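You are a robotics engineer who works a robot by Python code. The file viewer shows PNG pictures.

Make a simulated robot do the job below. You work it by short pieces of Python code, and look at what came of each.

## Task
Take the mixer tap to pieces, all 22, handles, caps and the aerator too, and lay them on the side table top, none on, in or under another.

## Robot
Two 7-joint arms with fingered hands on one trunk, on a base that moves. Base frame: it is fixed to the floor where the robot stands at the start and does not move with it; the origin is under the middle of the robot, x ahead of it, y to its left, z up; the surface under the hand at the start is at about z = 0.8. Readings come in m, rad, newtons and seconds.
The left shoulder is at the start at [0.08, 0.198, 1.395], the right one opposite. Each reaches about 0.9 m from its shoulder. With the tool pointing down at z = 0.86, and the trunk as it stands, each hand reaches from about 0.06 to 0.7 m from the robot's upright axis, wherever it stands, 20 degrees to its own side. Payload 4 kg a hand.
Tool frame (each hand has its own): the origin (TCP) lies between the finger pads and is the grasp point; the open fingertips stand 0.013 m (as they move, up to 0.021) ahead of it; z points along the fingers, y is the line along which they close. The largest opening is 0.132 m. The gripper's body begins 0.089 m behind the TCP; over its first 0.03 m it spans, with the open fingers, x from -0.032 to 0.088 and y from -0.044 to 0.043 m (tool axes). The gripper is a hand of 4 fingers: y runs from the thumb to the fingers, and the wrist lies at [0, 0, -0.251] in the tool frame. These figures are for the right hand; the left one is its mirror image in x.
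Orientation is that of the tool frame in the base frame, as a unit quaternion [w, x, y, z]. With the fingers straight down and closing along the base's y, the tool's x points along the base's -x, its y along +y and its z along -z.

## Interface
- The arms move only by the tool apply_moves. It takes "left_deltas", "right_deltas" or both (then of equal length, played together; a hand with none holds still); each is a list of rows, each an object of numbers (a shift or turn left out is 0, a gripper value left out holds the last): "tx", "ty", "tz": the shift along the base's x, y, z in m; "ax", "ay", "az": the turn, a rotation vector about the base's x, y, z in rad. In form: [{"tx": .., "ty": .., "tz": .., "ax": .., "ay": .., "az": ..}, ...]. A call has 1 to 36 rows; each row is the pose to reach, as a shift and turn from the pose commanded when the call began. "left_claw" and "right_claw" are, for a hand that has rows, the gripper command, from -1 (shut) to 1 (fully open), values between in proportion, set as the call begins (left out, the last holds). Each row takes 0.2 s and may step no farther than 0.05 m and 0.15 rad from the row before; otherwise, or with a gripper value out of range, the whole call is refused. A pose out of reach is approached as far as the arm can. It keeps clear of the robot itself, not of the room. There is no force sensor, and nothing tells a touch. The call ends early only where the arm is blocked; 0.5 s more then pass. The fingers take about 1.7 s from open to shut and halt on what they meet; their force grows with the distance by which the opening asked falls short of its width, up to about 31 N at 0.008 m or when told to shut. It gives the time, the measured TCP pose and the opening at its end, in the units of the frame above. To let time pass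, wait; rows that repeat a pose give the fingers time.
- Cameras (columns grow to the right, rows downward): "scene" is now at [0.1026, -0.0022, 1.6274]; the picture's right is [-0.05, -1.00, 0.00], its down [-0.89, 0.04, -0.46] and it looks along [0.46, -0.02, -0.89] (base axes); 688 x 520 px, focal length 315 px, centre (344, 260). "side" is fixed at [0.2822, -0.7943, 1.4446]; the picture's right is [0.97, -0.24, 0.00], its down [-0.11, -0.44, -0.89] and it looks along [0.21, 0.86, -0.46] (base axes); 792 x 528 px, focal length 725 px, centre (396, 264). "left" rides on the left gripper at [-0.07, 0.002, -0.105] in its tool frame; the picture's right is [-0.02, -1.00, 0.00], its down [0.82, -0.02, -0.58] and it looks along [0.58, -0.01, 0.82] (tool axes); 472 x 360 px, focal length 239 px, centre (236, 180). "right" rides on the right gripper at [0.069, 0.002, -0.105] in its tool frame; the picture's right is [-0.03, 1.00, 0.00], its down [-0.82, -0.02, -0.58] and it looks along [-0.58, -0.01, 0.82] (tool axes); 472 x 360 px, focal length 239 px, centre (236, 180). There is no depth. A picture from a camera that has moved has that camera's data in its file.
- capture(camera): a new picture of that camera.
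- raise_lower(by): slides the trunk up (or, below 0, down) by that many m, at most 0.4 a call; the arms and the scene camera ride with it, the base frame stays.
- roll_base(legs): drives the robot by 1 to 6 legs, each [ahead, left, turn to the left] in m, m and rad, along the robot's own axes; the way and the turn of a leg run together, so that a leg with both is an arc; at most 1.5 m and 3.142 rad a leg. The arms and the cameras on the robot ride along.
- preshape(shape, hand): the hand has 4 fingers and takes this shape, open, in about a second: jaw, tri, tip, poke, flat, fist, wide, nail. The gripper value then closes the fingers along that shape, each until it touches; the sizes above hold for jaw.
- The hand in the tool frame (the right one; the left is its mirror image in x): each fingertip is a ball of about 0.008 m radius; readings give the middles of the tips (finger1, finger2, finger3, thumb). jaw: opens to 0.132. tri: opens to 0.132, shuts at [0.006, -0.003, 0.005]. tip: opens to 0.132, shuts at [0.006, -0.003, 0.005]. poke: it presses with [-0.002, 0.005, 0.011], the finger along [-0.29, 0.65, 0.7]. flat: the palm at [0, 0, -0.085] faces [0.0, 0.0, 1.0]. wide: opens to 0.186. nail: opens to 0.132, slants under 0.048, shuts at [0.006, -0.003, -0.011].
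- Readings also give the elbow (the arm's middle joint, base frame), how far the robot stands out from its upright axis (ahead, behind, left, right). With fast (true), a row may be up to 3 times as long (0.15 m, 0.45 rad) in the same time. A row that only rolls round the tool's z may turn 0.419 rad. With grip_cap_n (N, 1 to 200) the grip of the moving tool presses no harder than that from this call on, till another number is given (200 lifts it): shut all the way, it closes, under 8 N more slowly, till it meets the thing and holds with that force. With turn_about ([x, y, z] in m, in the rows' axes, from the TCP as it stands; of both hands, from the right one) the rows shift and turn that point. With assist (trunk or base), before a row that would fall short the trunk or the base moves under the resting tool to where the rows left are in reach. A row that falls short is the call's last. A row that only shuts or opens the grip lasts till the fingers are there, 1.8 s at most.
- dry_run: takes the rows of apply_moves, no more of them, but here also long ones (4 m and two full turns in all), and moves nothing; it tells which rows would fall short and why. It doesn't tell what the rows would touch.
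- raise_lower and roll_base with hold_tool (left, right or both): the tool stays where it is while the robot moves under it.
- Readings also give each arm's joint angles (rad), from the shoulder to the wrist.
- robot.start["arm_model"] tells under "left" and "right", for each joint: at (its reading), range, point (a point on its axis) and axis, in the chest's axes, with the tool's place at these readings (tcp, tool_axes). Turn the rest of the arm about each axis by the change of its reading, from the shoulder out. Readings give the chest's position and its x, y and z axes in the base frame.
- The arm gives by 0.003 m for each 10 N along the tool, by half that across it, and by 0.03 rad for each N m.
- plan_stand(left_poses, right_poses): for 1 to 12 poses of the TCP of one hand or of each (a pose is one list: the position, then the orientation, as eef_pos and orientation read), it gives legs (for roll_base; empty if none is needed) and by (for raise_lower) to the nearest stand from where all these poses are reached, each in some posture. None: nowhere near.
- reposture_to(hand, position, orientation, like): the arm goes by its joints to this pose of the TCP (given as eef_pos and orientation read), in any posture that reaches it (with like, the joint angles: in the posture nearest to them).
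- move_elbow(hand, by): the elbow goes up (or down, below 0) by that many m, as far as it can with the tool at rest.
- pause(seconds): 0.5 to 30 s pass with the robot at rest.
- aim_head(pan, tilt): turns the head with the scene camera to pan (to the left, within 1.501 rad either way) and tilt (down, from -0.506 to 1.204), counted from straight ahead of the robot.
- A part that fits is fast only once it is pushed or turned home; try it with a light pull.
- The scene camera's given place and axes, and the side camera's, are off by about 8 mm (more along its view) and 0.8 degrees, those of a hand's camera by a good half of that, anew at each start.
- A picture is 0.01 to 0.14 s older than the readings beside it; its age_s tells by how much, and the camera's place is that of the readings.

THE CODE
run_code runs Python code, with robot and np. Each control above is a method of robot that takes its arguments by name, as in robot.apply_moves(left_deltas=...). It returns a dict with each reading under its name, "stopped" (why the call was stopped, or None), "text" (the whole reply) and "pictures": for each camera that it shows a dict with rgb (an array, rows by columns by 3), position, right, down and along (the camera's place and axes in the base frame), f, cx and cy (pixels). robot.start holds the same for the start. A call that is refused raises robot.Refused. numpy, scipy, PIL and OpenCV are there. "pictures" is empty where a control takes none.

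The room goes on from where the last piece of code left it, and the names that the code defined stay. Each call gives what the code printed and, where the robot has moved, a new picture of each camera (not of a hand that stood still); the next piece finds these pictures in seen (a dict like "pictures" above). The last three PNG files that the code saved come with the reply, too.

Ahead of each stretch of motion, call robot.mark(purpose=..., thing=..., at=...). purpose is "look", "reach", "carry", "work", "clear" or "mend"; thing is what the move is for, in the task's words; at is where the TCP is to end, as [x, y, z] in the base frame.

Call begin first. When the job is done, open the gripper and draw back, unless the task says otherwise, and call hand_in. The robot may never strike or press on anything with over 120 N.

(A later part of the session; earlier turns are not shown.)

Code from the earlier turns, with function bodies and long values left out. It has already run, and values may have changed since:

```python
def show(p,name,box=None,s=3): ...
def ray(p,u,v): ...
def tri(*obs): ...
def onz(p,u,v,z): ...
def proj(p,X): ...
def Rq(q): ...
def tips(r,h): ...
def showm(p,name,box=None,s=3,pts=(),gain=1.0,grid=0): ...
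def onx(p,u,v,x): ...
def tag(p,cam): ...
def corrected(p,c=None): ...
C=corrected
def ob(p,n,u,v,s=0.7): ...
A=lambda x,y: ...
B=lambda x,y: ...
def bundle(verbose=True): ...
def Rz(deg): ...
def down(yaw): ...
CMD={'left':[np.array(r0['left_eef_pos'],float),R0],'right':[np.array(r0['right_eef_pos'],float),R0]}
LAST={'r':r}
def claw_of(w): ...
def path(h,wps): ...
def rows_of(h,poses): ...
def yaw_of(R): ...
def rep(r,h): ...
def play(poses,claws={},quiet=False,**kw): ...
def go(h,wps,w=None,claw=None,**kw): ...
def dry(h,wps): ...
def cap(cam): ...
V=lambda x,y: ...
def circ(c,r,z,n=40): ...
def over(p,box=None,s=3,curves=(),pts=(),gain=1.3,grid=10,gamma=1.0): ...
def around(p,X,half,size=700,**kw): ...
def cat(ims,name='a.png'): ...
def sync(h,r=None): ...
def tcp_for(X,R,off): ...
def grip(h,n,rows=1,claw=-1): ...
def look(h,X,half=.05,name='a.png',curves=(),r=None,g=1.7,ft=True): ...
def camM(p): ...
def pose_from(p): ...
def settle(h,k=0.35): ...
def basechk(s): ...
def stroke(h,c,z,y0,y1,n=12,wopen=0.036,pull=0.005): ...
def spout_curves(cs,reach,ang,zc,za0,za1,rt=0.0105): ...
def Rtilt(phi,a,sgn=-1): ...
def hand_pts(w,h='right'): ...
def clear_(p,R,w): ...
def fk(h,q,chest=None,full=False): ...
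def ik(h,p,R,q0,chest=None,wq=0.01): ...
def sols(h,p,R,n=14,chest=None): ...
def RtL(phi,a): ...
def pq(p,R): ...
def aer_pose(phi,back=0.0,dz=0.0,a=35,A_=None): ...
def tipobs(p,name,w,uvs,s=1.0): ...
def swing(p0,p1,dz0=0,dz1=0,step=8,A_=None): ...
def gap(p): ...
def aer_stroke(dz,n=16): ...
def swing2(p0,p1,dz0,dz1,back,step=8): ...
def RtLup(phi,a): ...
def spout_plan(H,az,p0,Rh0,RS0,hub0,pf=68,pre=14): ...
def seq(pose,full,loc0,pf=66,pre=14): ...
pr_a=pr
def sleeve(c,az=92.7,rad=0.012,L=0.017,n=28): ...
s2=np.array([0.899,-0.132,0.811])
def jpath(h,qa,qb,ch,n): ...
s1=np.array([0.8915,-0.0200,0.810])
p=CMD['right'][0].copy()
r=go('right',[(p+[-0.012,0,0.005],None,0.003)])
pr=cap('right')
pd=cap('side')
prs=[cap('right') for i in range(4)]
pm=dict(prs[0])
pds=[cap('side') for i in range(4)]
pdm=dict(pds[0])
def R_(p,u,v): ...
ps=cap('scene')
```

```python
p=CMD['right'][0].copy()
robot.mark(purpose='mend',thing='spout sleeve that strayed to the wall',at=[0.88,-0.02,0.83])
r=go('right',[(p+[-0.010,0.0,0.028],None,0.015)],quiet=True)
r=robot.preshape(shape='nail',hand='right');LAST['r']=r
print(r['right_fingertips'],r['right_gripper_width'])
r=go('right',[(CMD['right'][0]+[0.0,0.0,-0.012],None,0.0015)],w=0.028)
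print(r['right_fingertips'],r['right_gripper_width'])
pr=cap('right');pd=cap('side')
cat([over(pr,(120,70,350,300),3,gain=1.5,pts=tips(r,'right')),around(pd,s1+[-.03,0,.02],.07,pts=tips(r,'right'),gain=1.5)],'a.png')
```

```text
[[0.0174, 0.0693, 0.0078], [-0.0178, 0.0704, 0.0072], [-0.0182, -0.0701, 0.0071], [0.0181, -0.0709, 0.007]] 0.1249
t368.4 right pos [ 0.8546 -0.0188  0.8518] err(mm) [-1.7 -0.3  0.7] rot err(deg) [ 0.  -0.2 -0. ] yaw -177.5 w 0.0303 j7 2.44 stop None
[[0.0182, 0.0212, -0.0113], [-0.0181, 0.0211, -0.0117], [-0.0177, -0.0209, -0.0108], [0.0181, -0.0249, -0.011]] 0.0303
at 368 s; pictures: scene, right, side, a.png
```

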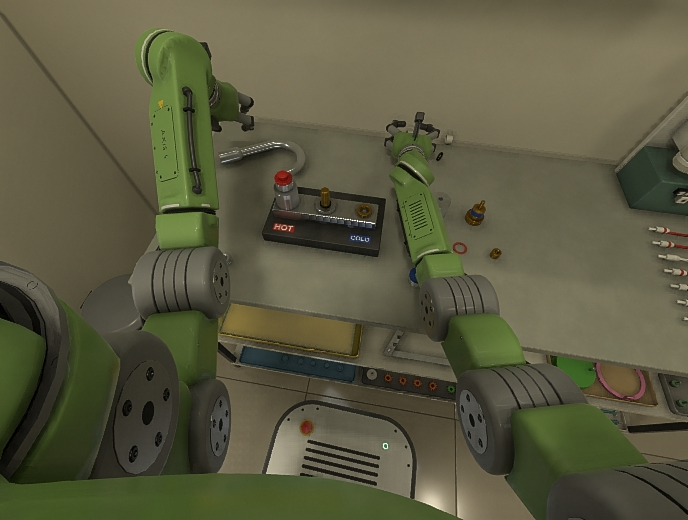

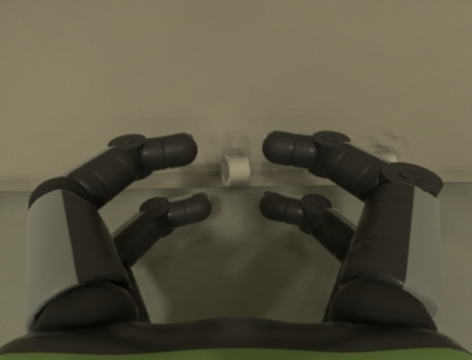

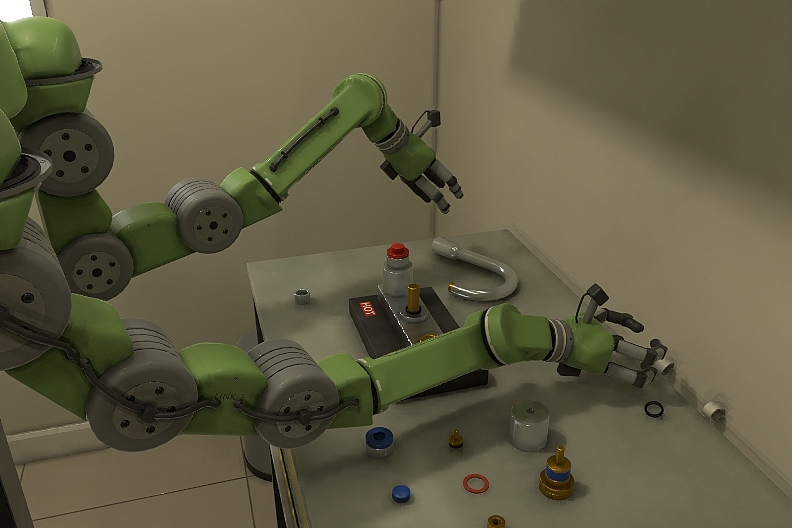

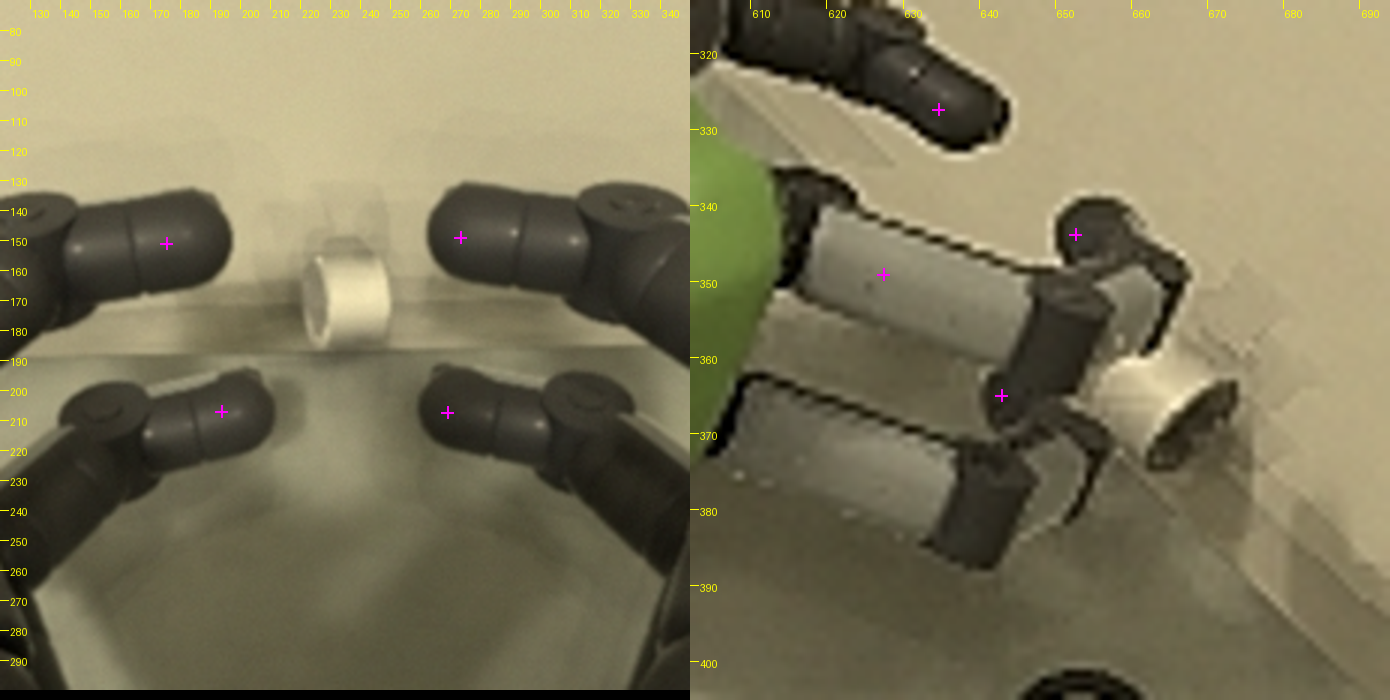

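```python
LOWN=np.array([-0.018,0,-0.011]);q=np.array(r['right_joint angles']);print(q,r['chest position'],r['right_elbow'])
for cz in (1.156,1.13,1.11,1.09):
    for a in (15,12):
        R=Rtilt(182.5,a,+1);pp=tcp_for([0.884,-0.02,0.8115],R,LOWN);ch=np.array([0,0.001,cz])
        q2,ep,er=ik('right',pp,R,q,ch);P=fk('right',q2,ch,True)[2]
        print(cz,a,np.round(q2,2),round(ep,4),round(er,3),np.round(P[3:6],3).tolist())
Rr=Rq(r['right_orientation']);p=np.array(r['right_eef_pos'])
box=[Rr.apply([x,y,z])+p for x in(-.03,-.045) for y in(.015,-.015) for z in(-.112,-.143)]
ln=[Rr.apply([0,0,z])+p for z in np.linspace(-.3,0,31)]
around(pd,p+Rr.apply([0,0,-.16]),.17,size=1100,pts=box,curves=[ln],gain=1.6).save('a.png')
```

```text
[-0.297  0.611  0.309  0.677 -0.614 -0.44   2.44 ] [-0.0007, 0.0018, 1.1556] [0.3138, -0.1221, 0.9467]
1.156 15 [-0.27  1.12 -0.21  0.43 -1.25 -0.24  3.  ] 0.0117 0.028 [[0.371, -0.115, 1.008], [0.454, -0.092, 0.95], [0.648, -0.037, 0.902]]
1.156 12 [-0.27  1.07 -0.21  0.51 -1.26 -0.24  3.  ] 0.0135 0.046 [[0.363, -0.118, 0.993], [0.448, -0.094, 0.938], [0.644, -0.039, 0.896]]
1.13 15 [-0.28  1.15 -0.21  0.41 -1.24 -0.27  3.  ] 0.0027 0.006 [[0.375, -0.112, 0.993], [0.46, -0.088, 0.937], [0.655, -0.032, 0.893]]
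1.13 12 [-0.28  1.09 -0.21  0.52 -1.25 -0.26  3.  ] 0.0052 0.018 [[0.366, -0.115, 0.974], [0.453, -0.09, 0.921], [0.649, -0.034, 0.885]]
1.11 15 [-0.28  1.04 -0.06  0.47 -0.92 -0.32  2.69] 0.0 0.0 [[0.37, -0.113, 0.963], [0.459, -0.087, 0.916], [0.657, -0.03, 0.891]]
1.11 12 [-0.28  1.05 -0.12  0.5  -1.18 -0.28  2.94] 0.0001 0.0 [[0.367, -0.113, 0.957], [0.455, -0.088, 0.908], [0.653, -0.03, 0.879]]
1.09 15 [-0.28  0.95  0.09  0.48 -0.71 -0.37  2.51] 0.0 0.0 [[0.365, -0.114, 0.94], [0.457, -0.088, 0.9], [0.657, -0.03, 0.891]]
1.09 12 [-0.28  0.96  0.02  0.54 -0.88 -0.33  2.65] 0.0 0.0 [[0.362, -0.115, 0.93], [0.454, -0.088, 0.889], [0.653, -0.03, 0.879]]
at 368 s; pictures: a.png
```

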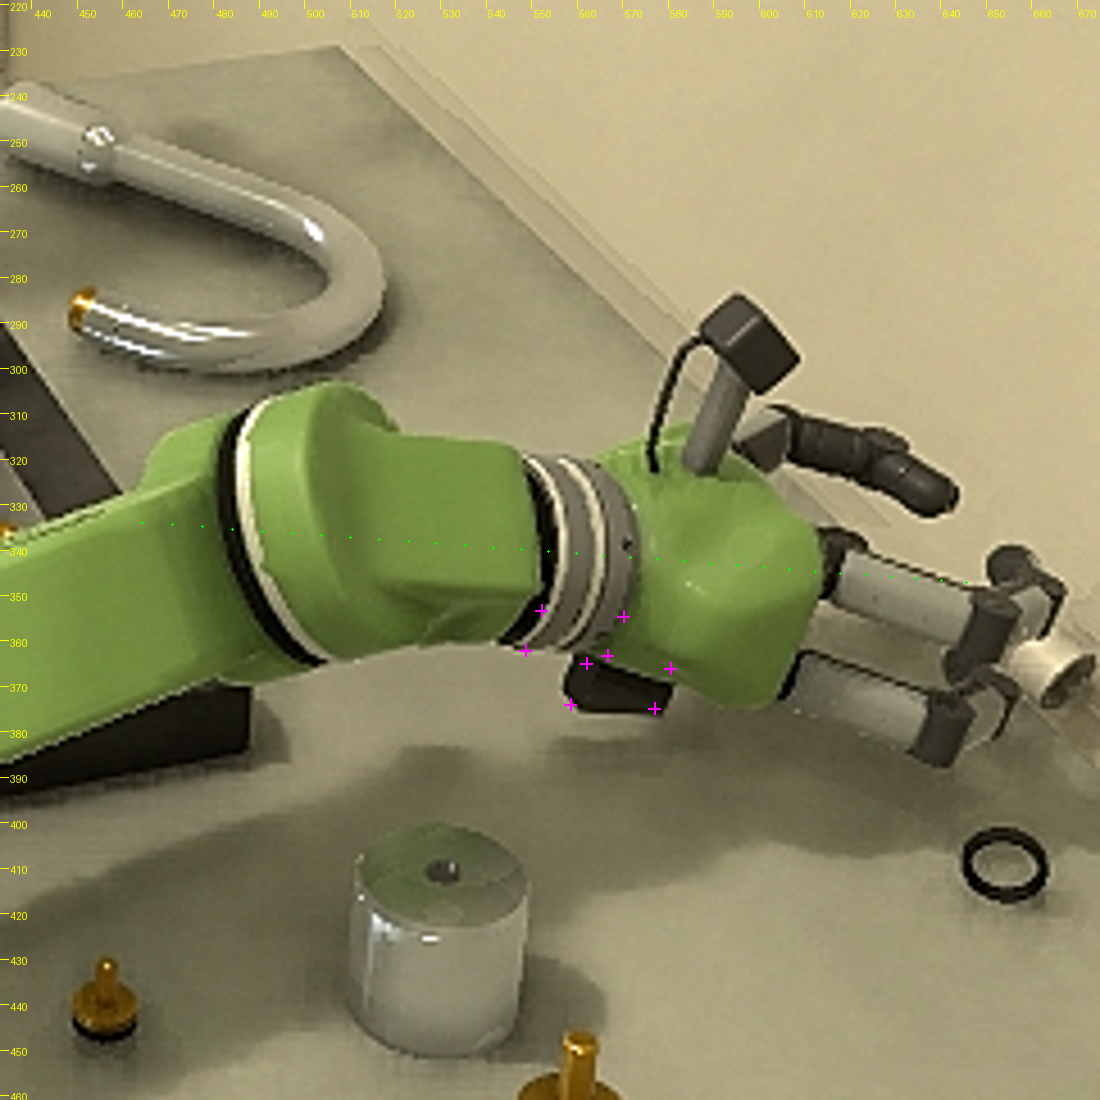

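```python
r=robot.raise_lower(by=-0.055,hold_tool='right');LAST['r']=r;sync('left')
print(r['stopped'],r['chest position'],r['right_eef_pos'],r['right_joint angles'],r['right_elbow'],r['left_eef_pos'],r['left_elbow'])
RS_=Rtilt(182.5,12.5,+1)
pN=tcp_for([0.877,-0.0190,0.8120],RS_,LOWN)
PR=path('right',[(pN+[-0.006,0,0.004],RS_,0.008),(pN,RS_,0.003)])
t=robot.dry_run(right_deltas=rows_of('right',PR)+rows_of('right',[(pN+[0.008,0,0],RS_)]))['text'];print(t)
if t.startswith('every'):
    r=play({'right':PR});print(r['right_joint angles'],r['right_elbow'],r['chest position'])
    pr=cap('right');pd=cap('side');print(np.round(tips(r,'right'),4))
    cat([around(pr,s1,.04,curves=sleeve(s1,rad=.012),pts=tips(r,'right')),around(pd,s1+[-.01,0,.01],.055,curves=sleeve(s1,rad=.012),pts=tips(r,'right'),gain=1.5)],'a.png')
```

```text
None [-0.001, 0.0023, 1.1126] [0.8544, -0.0188, 0.8521] [-0.297, 0.578, 0.393, 0.754, -0.419, -0.559, 2.29] [0.3145, -0.1217, 0.9069] [0.6581, 0.3793, 0.9034] [0.2378, 0.2511, 0.9616]
every row is in reach
right fingertips at the last pose, as now bent (base frame): [[0.892, -0.042, 0.848], [0.885, -0.043, 0.813], [0.883, 0.001, 0.813], [0.891, 0.002, 0.848]]
t373.1 right pos [ 0.8909 -0.0207  0.8274] err(mm) [-0.7 -2.3  0.2] rot err(deg) [ 0.2  0.2 -0.2] yaw -178.5 w 0.0269 j7 2.628 stop None
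[-0.281, 0.902, 0.012, 0.611, -0.85, -0.34, 2.628] [0.353, -0.1159, 0.9361] [-0.0003, 0.0015, 1.1119]
[[ 0.8854 -0.0432  0.8481]
 [ 0.877  -0.0439  0.8128]
 [ 0.8757  0.0011  0.8126]
 [ 0.8832  0.0013  0.8472]]
at 373 s; pictures: scene, right, left, side, a.png
```

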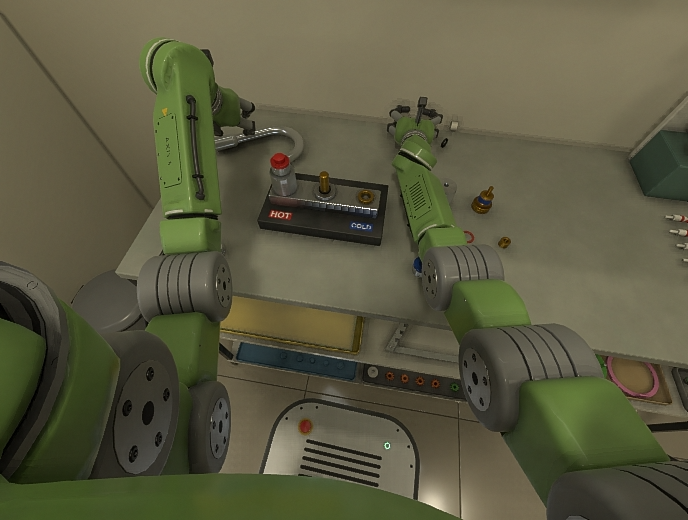

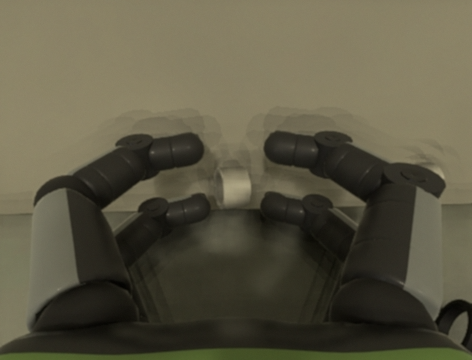

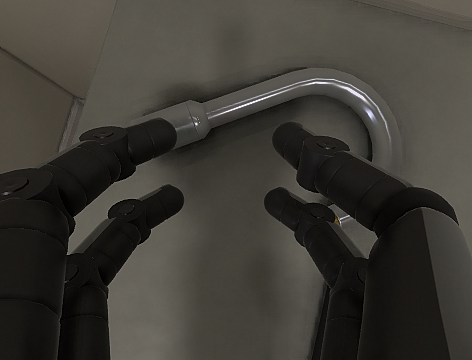

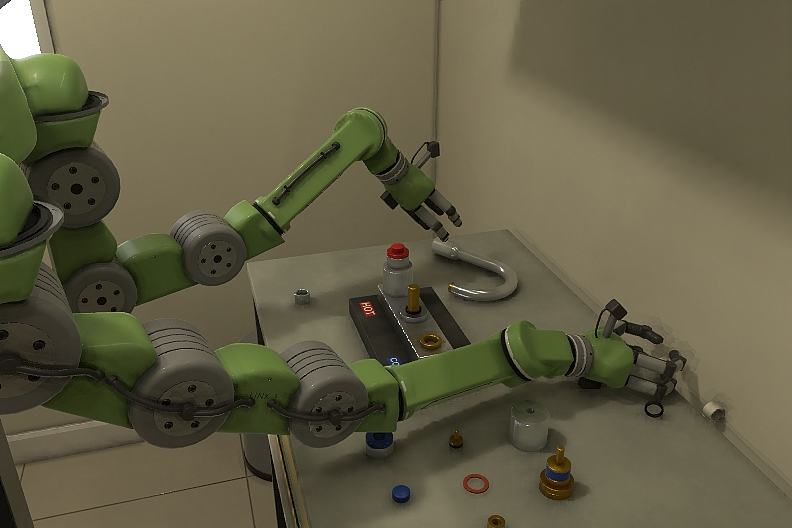

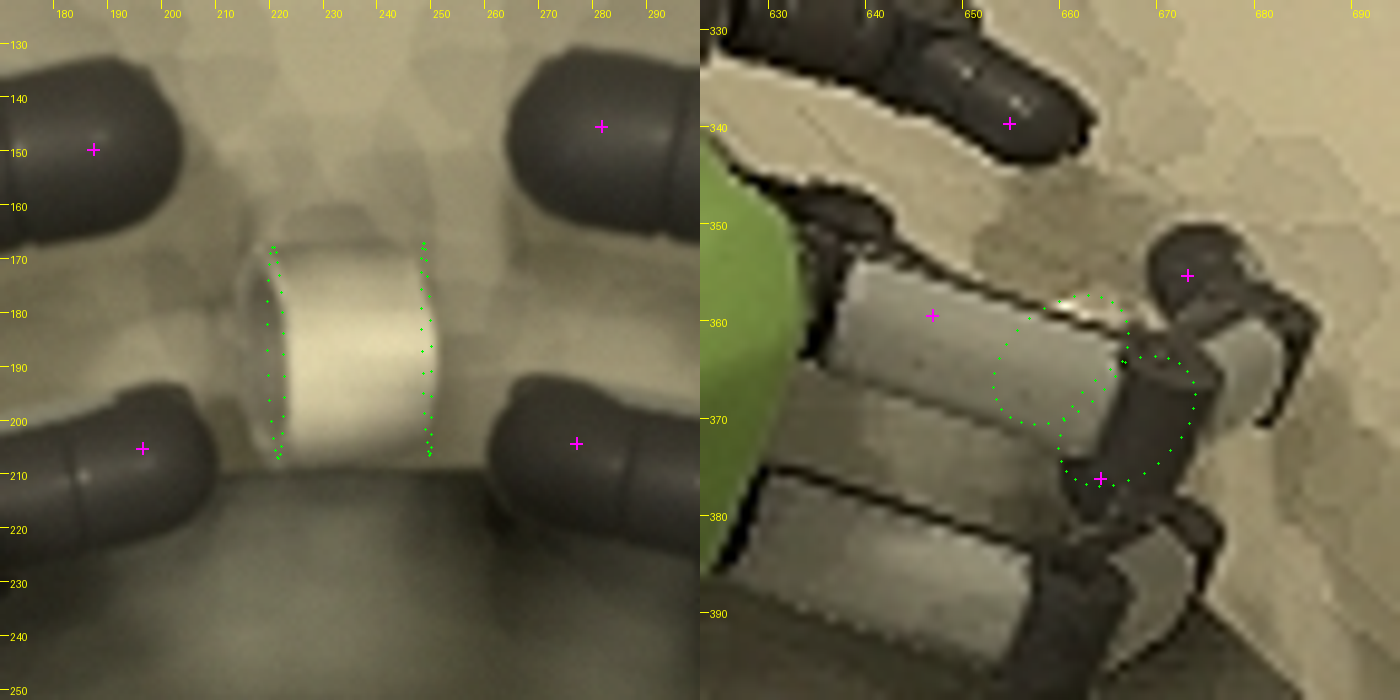

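```python
for i in range(6):
    r=go('right',[(CMD['right'][0]+[0.0015,0.0002,-0.0001],None)],quiet=True)
    ex=r['right_eef_pos'][0]-CMD['right'][0][0]
    print(i,round(ex*1000,1),r['chest position'],np.round(tips(r,'right')[:,0],4),np.round(tips(r,'right')[1:3,2],4),r['right_joint angles'][6])
    if ex<-0.0022 or r['chest position'][0]<-0.002: break
pr=cap('right');pd=cap('side')
cat([around(pr,s1,.04,curves=sleeve(s1,rad=.012),pts=tips(r,'right')),around(pd,s1+[-.01,0,.01],.055,curves=sleeve(s1,rad=.012),pts=tips(r,'right'),gain=1.5)],'a.png')
```

```text
0 -2.1 [-0.0002, 0.0015, 1.1119] [0.8855 0.8771 0.8758 0.8832] [0.8135 0.8135] 2.642
1 -0.6 [-0.0004, 0.0015, 1.1119] [0.8885 0.8801 0.8788 0.8862] [0.8133 0.8131] 2.669
2 -1.7 [-0.0007, 0.0014, 1.1119] [0.8889 0.8806 0.8792 0.8873] [0.8135 0.8133] 2.691
3 -3.1 [-0.0001, 0.0013, 1.113] [0.8885 0.8807 0.8794 0.8853] [0.813  0.8129] 2.735
at 375 s; pictures: scene, right, side, a.png
```

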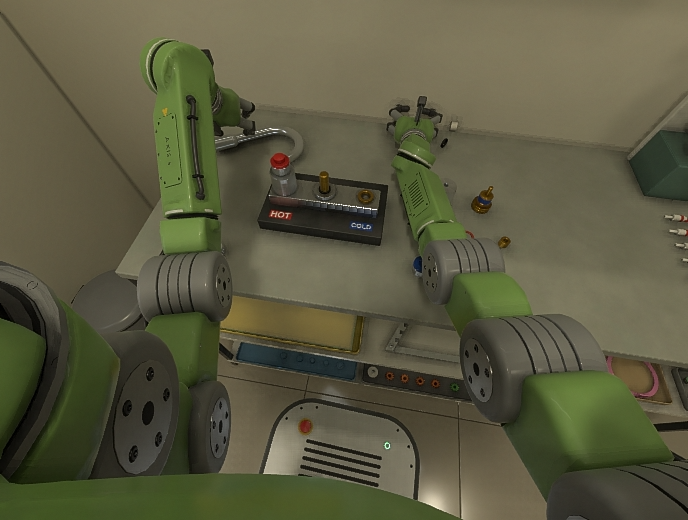

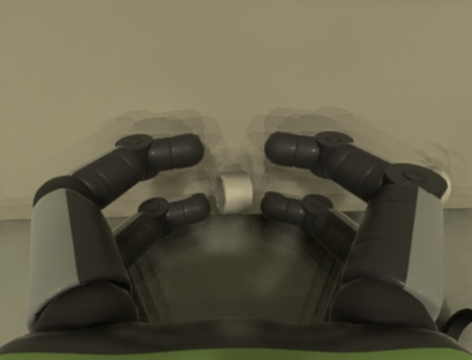

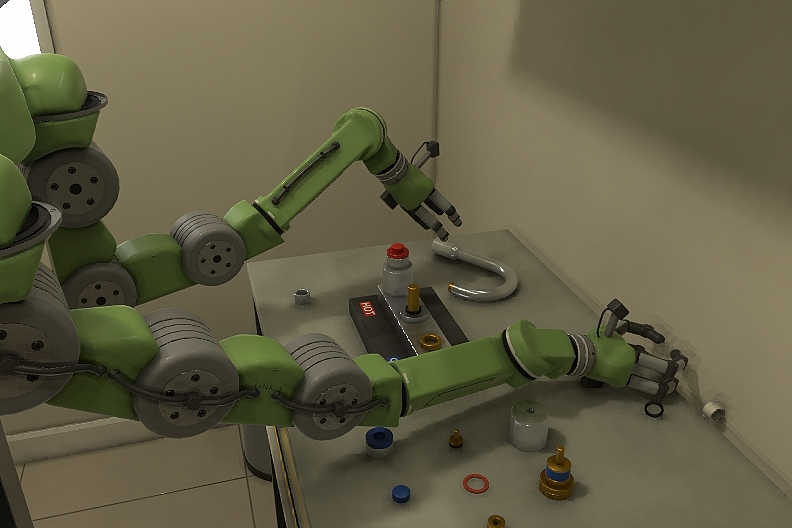

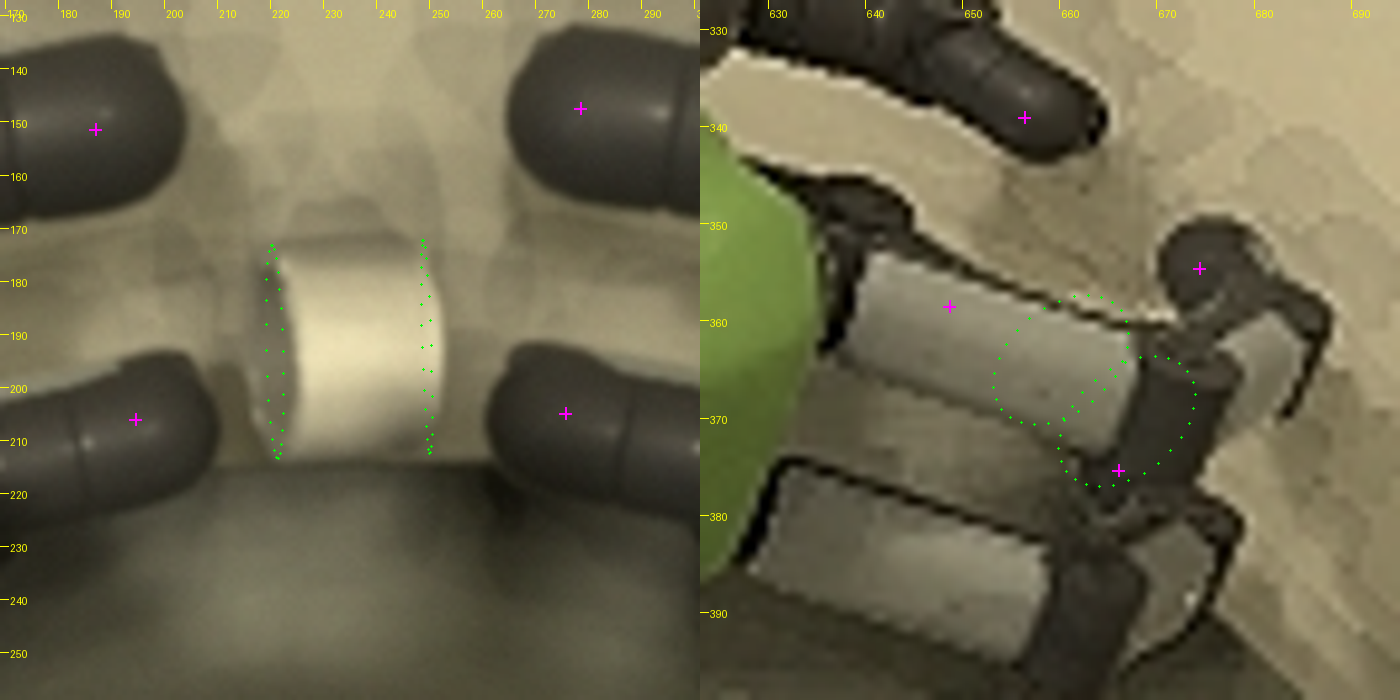

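```python
r=go('right',[(CMD['right'][0]+[0.0012,0.0,-0.0015],None)])
print(r['chest position'],np.round(tips(r,'right'),4),r['right_joint angles'][6])
pr=cap('right');pd=cap('side')
cat([around(pr,s1,.04,curves=sleeve(s1,rad=.012),pts=tips(r,'right')),around(pd,s1+[-.01,0,.01],.055,curves=sleeve(s1,rad=.012),pts=tips(r,'right'),gain=1.5)],'a.png')
```

```text
t375.8 right pos [ 0.8944 -0.0197  0.8277] err(mm) [-4.4 -2.1  2.4] rot err(deg) [ 0.3 -0.3 -0.3] yaw -179.3 w 0.0287 j7 2.786 stop None
[-0.0031, 0.0011, 1.1117] [[ 0.8882 -0.0416  0.8478]
 [ 0.8806 -0.0429  0.813 ]
 [ 0.8794  0.0022  0.8129]
 [ 0.8869  0.0018  0.8474]] 2.786
at 376 s; pictures: scene, side, a.png
```

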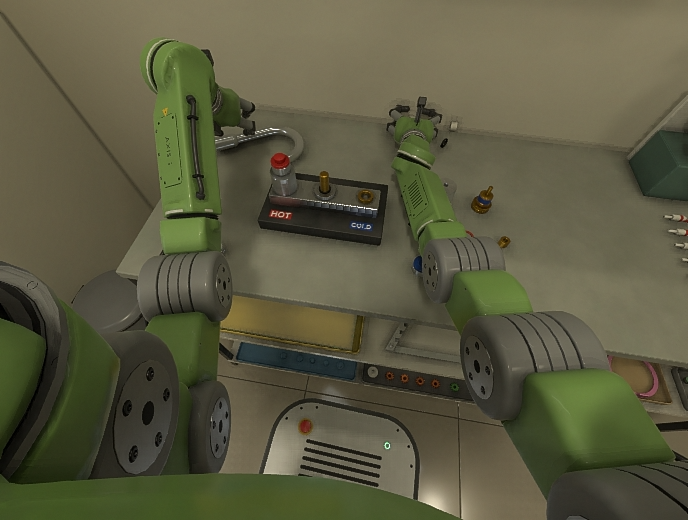

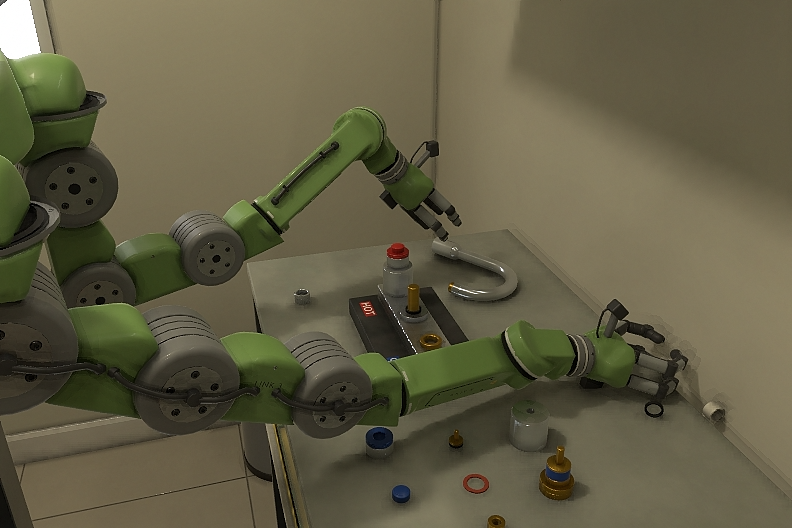

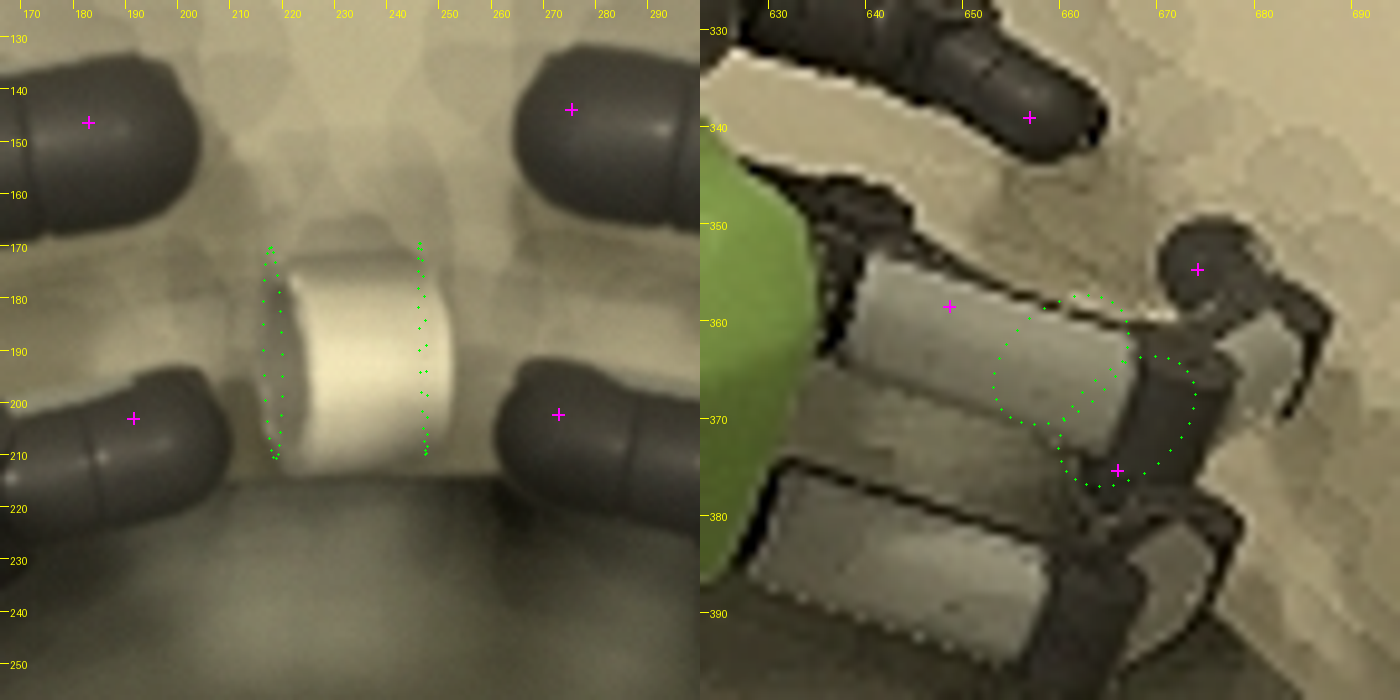

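```python
r=go('right',[(CMD['right'][0]+[-0.0033,0.0,0.0003],None)])
r=grip('right',3)
print(r['chest position'],np.round(tips(r,'right'),4))
pr=cap('right');pd=cap('side')
cat([around(pr,s1,.04,curves=sleeve(s1,rad=.012),pts=tips(r,'right')),around(pd,s1+[-.01,0,.01],.055,curves=sleeve(s1,rad=.012),pts=tips(r,'right'),gain=1.5)],'a.png')
```

```text
t376.3 right pos [ 0.893  -0.0185  0.8256] err(mm) [-2.5 -0.9  0. ] rot err(deg) [ 0.3 -0.2 -0.2] yaw -178.9 w 0.0277 j7 2.726 stop None
t377.0 right pos [ 0.8942 -0.0177  0.826 ] err(mm) [-1.3 -0.1  0.4] rot err(deg) [ 0.2  0.  -0.2] yaw -178.4 w 0.017 j7 2.712 stop None
[[0.018, 0.0138, -0.0106], [-0.018, 0.0156, -0.0107], [-0.0175, -0.0157, -0.0114], [0.0187, -0.0159, -0.0106]]
[-0.0009, 0.0023, 1.112] [[ 0.8883 -0.0318  0.8458]
 [ 0.8805 -0.0338  0.8107]
 [ 0.8787 -0.0026  0.8114]
 [ 0.8873 -0.0021  0.8466]]
at 377 s; pictures: scene, right, side, a.png
```

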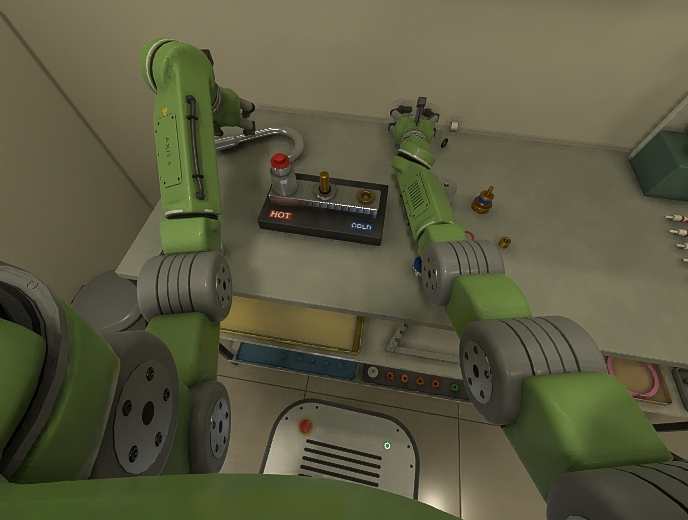

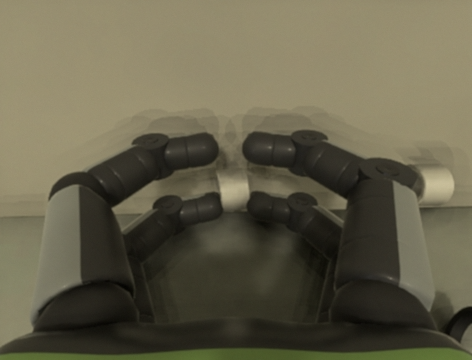

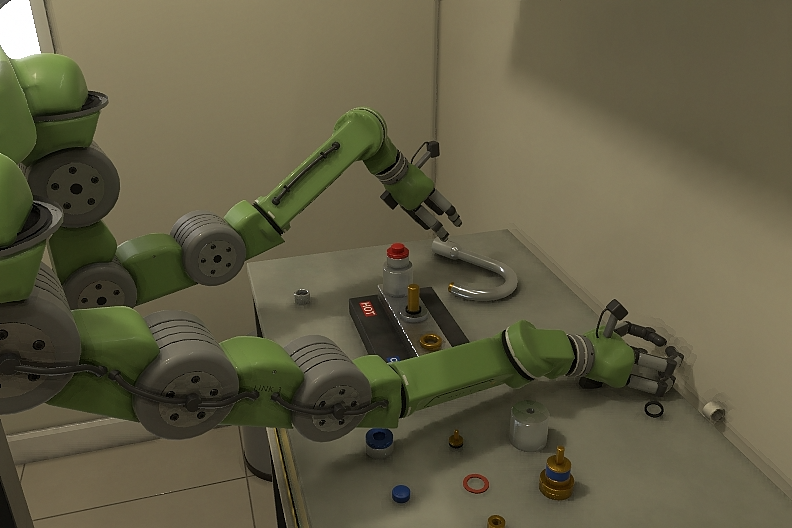

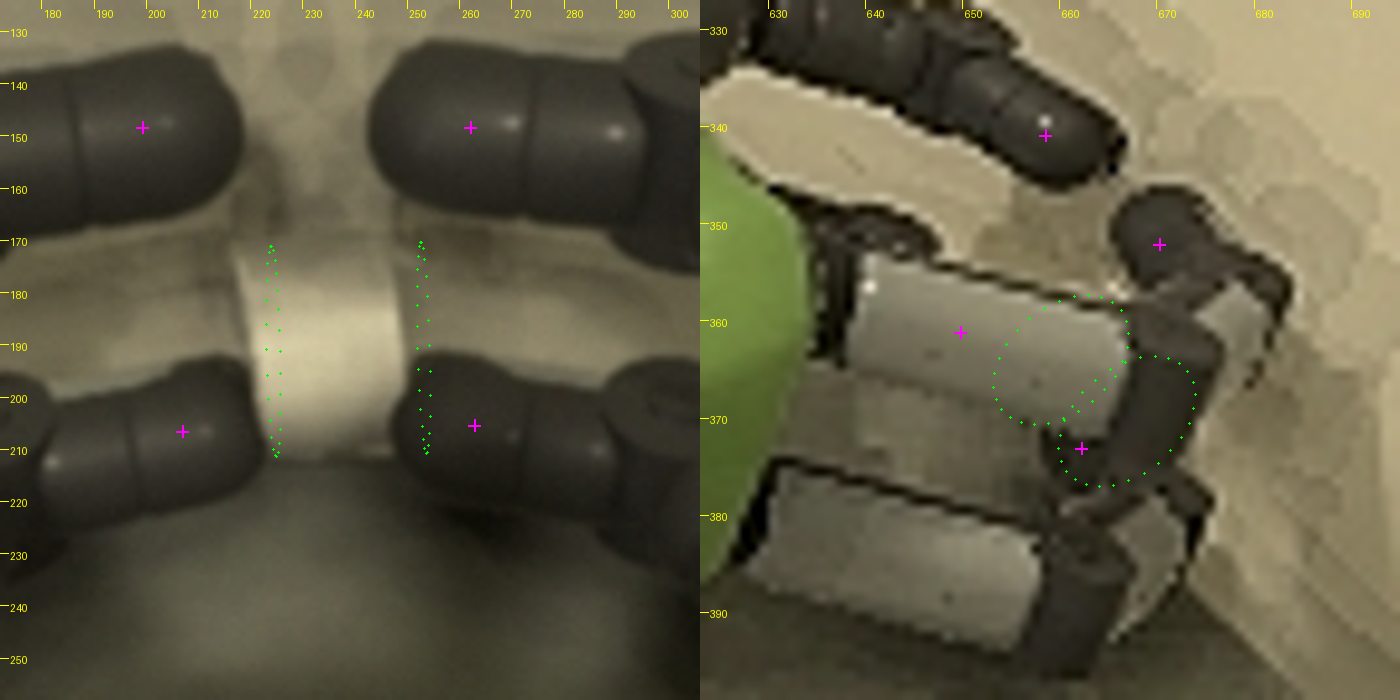

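```python
p=CMD['right'][0].copy()
r=go('right',[(p+[-0.004,0,0.002],None,0.003),(p+[-0.012,0,0.004],None,0.005),(p+[-0.036,-0.001,0.0045],Rtilt(182.5,15,+1),0.007)]);print(r['right_fingertips'],r['right_elbow'])
pr=cap('right');pd=cap('side');print(np.round(tips(r,'right'),4))
X=tips(r,'right')[1:3].mean(0)+[0.012,0,0]
cat([around(pr,X,.05,pts=tips(r,'right')),around(pd,X,.06,pts=tips(r,'right'),gain=1.5)],'a.png')
```

```text
t379.9 right pos [ 0.8576 -0.0203  0.8312] err(mm) [-1.9 -1.7  1.1] rot err(deg) [-0.1 -0.1  0.1] yaw -176.8 w 0.0001 j7 2.335 stop None
[[0.0182, 0.0066, -0.0094], [-0.0179, 0.0062, -0.0116], [-0.0181, -0.0065, -0.0116], [0.0186, -0.0058, -0.01]] [0.3179, -0.1233, 0.9019]
[[ 0.8535 -0.027   0.8512]
 [ 0.8421 -0.0273  0.8169]
 [ 0.8415 -0.0146  0.8167]
 [ 0.8525 -0.0147  0.8517]]
at 380 s; pictures: scene, right, side, a.png
```

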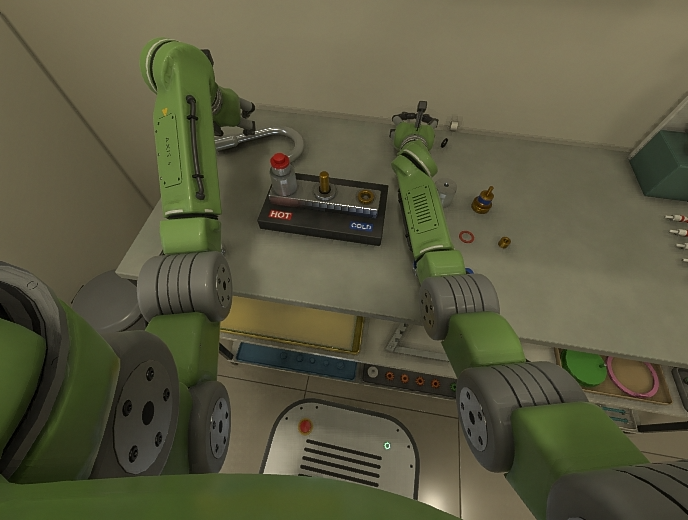

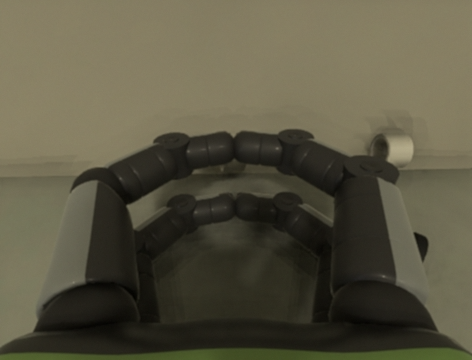

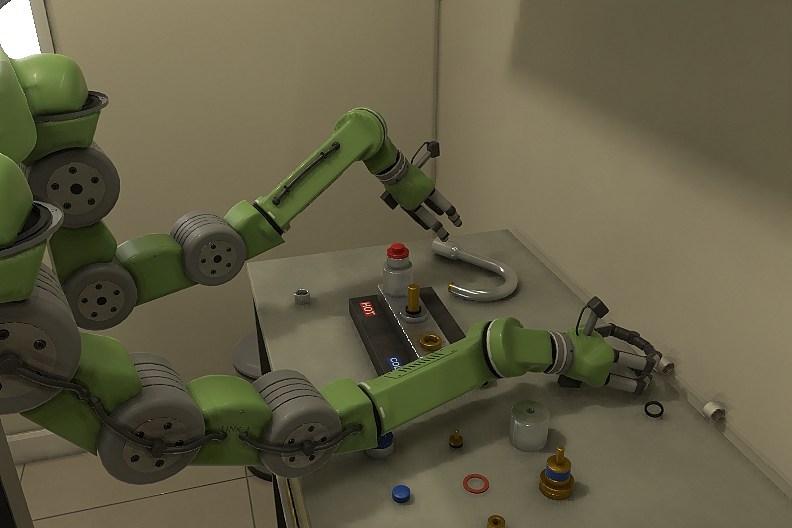

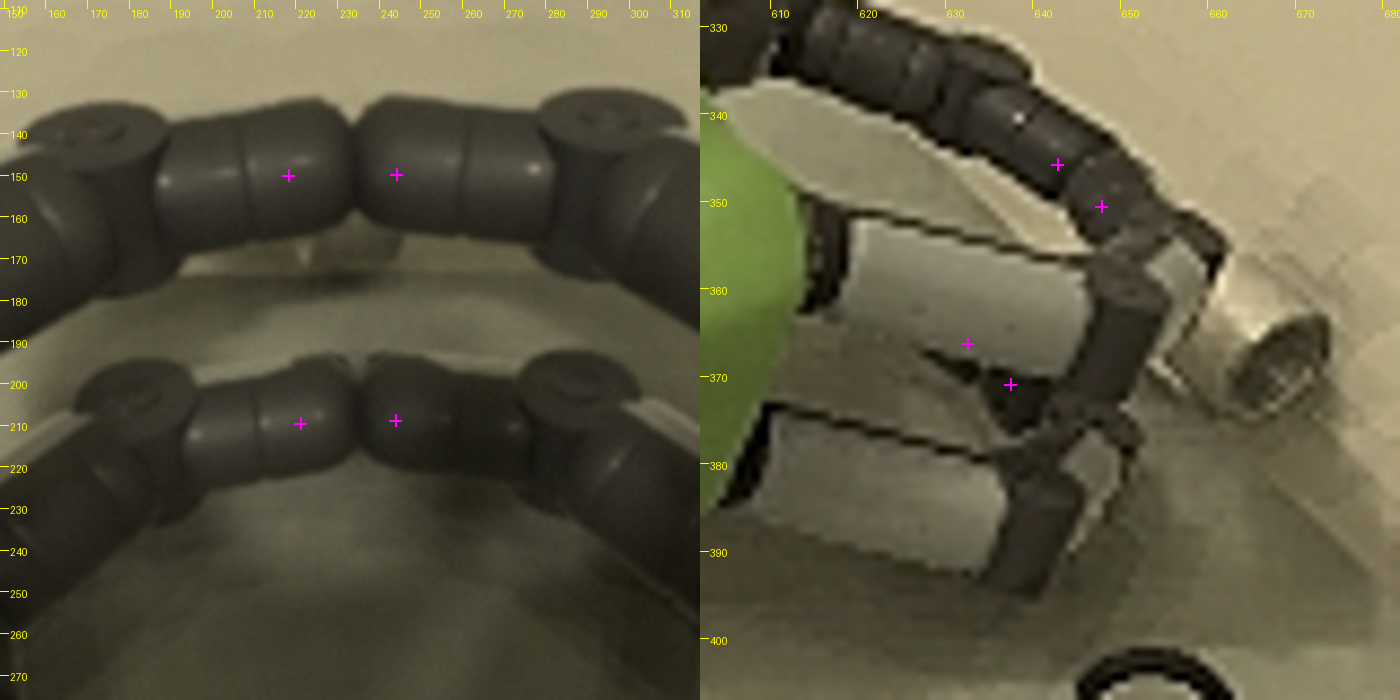

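```python
q=np.array(r['right_joint angles']);print(q,r['chest position'],r['robot x, y, heading'] if 'robot x, y, heading' in r else list(r.keys()))
for cz in (1.112,1.09,1.075,1.06):
    for a,X in ((8,[0.884,-0.02,0.8155]),(8,[0.872,-0.02,0.8155]),(10,[0.85,-0.02,0.817])):
        R=Rtilt(182.5,a,+1);pp=tcp_for(X,R,LOWN);ch=np.array([0,0.001,cz])
        q2,ep,er=ik('right',pp,R,q,ch);P=fk('right',q2,ch,True)[2]
        print(cz,a,X[0],np.round(q2,2),round(ep,4),round(er,3),np.round(P[3:6],3).tolist())
pds=[cap('side') for i in range(4)]
pdm=dict(pds[0]);pdm['rgb']=np.mean([p_['rgb'].astype(float) for p_ in pds],0).astype(np.uint8)
cat([around(pdm,s1,.03,curves=sleeve(s1+[.0015,0,.0015],rad=.012),gain=1.6,grid=5),around(pdm,s2,.03,curves=sleeve([0.8985,-0.131,0.8104],rad=.012),gain=1.6,grid=5)],'a.png')
```

```text
[-0.295  0.627  0.288  0.757 -0.489 -0.506  2.335] [-0.0008, 0.0022, 1.1121] [-0.0046, -0.0002, 0.006]
1.112 8 0.884 [-0.28  1.04 -0.21  0.63 -1.27 -0.27  3.  ] 0.0037 0.019 [[0.358, -0.116, 0.941], [0.448, -0.091, 0.895], [0.646, -0.033, 0.873]]
1.112 8 0.872 [-0.29  0.92 -0.09  0.66 -1.22 -0.29  2.96] 0.0 0.0 [[0.348, -0.117, 0.925], [0.438, -0.09, 0.882], [0.637, -0.03, 0.867]]
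1.112 10 0.85 [-0.3   0.71  0.13  0.77 -0.77 -0.39  2.55] 0.0 0.0 [[0.324, -0.121, 0.9], [0.419, -0.092, 0.868], [0.617, -0.03, 0.877]]
1.09 8 0.884 [-0.28  0.98 -0.09  0.62 -1.15 -0.29  2.9 ] 0.0 0.0 [[0.358, -0.115, 0.92], [0.45, -0.089, 0.879], [0.649, -0.03, 0.867]]
1.09 8 0.872 [-0.29  0.86  0.01  0.71 -0.94 -0.33  2.69] 0.0 0.0 [[0.344, -0.118, 0.9], [0.438, -0.09, 0.865], [0.637, -0.03, 0.867]]
1.09 10 0.85 [-0.3   0.67  0.22  0.78 -0.64 -0.43  2.44] 0.0 0.0 [[0.323, -0.121, 0.882], [0.419, -0.091, 0.856], [0.617, -0.03, 0.877]]
1.075 8 0.884 [-0.28  0.94 -0.02  0.65 -0.96 -0.32  2.71] 0.0 0.0 [[0.356, -0.116, 0.903], [0.449, -0.089, 0.867], [0.649, -0.03, 0.867]]
1.075 8 0.872 [-0.29  0.82  0.09  0.71 -0.81 -0.36  2.58] 0.0 0.0 [[0.343, -0.118, 0.886], [0.438, -0.09, 0.856], [0.637, -0.03, 0.867]]
1.075 10 0.85 [-0.3   0.65  0.27  0.78 -0.57 -0.47  2.38] 0.0 0.0 [[0.323, -0.121, 0.87], [0.42, -0.091, 0.848], [0.617, -0.03, 0.877]]
1.06 8 0.884 [-0.28  0.9   0.05  0.66 -0.82 -0.35  2.58] 0.0 0.0 [[0.354, -0.116, 0.888], [0.45, -0.089, 0.857], [0.649, -0.03, 0.867]]
1.06 8 0.872 [-0.29  0.79  0.15  0.72 -0.71 -0.39  2.49] 0.0 0.0 [[0.342, -0.118, 0.874], [0.439, -0.089, 0.847], [0.637, -0.03, 0.867]]
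1.06 10 0.85 [-0.3   0.64  0.31  0.79 -0.51 -0.5   2.33] 0.0 0.0 [[0.324, -0.121, 0.858], [0.421, -0.091, 0.84], [0.617, -0.03, 0.876]]
at 380 s; pictures: a.png
```

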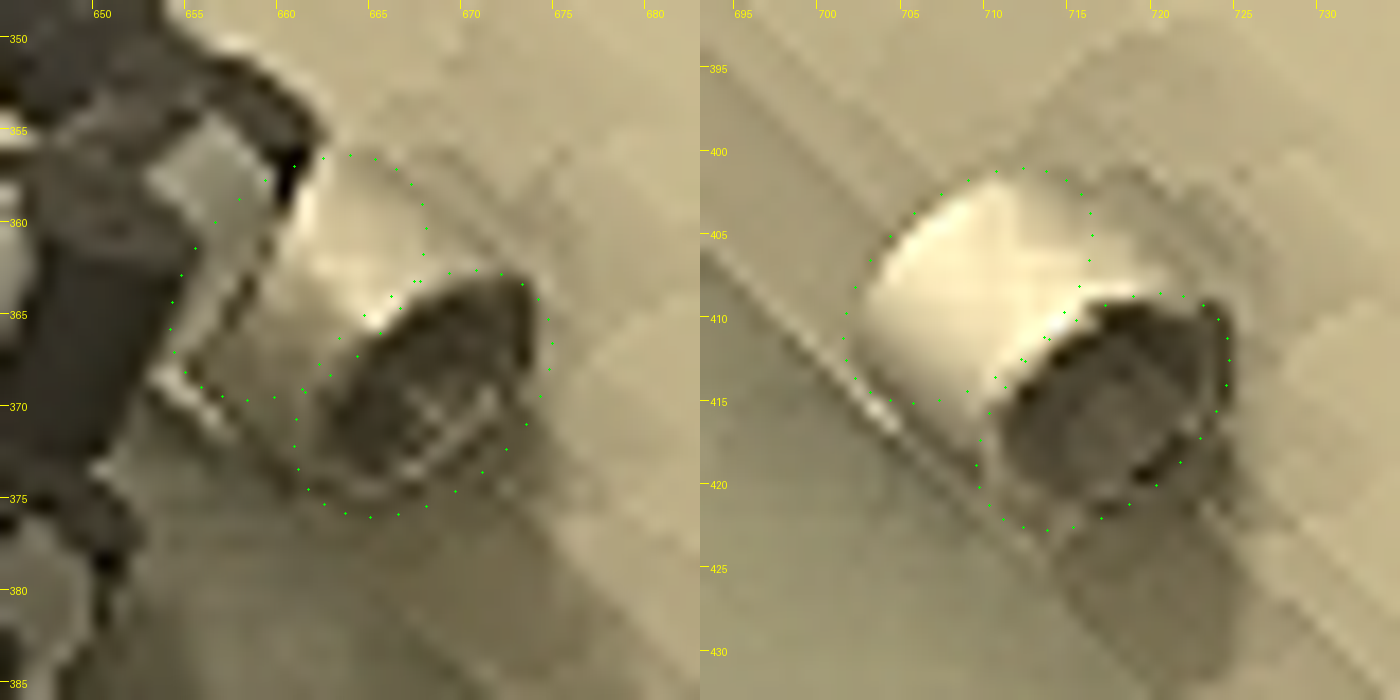

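```python
RS_=Rtilt(182.7,10,+1)
pN=tcp_for([0.8785,-0.0188,0.8128],RS_,LOWN)
PR=path('right',[(pN+[-0.014,0,0.002],RS_,0.004),(pN,RS_,0.004)])
t=robot.dry_run(right_deltas=rows_of('right',PR)+rows_of('right',[(pN+[0.005,0,0],RS_)]))['text'];print(len(PR),t)
if t.startswith('every'):
    r=play({'right':PR},{'right':claw_of(0.026)});print(r['right_joint angles'],r['right_elbow'],r['chest position'])
    pr=cap('right');pd=cap('side');print(np.round(tips(r,'right'),4))
    cat([around(pr,s1,.04,curves=sleeve(s1,rad=.012),pts=tips(r,'right')),around(pd,s1+[-.01,0,.01],.055,curves=sleeve(s1,rad=.012),pts=tips(r,'right'),gain=1.5)],'a.png')
```

```text
9 every row is in reach
right fingertips at the last pose, as now bent (base frame): [[0.89, -0.026, 0.849], [0.883, -0.026, 0.813], [0.882, -0.013, 0.813], [0.889, -0.014, 0.85]]
t382.9 right pos [ 0.8903 -0.0193  0.8294] err(mm) [-2.1 -1.2  0.8] rot err(deg) [-0.1  0.2 -0.4] yaw -177.0 w 0.0247 j7 2.806 stop None
[-0.283, 0.941, -0.086, 0.653, -1.052, -0.307, 2.806] [0.3504, -0.1163, 0.9311] [-0.0006, 0.0022, 1.1121]
[[ 0.8825 -0.0407  0.8493]
 [ 0.8776 -0.0394  0.8141]
 [ 0.8752  0.0016  0.8129]
 [ 0.8814  0.0021  0.8495]]
at 383 s; pictures: scene, right, side, a.png
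```

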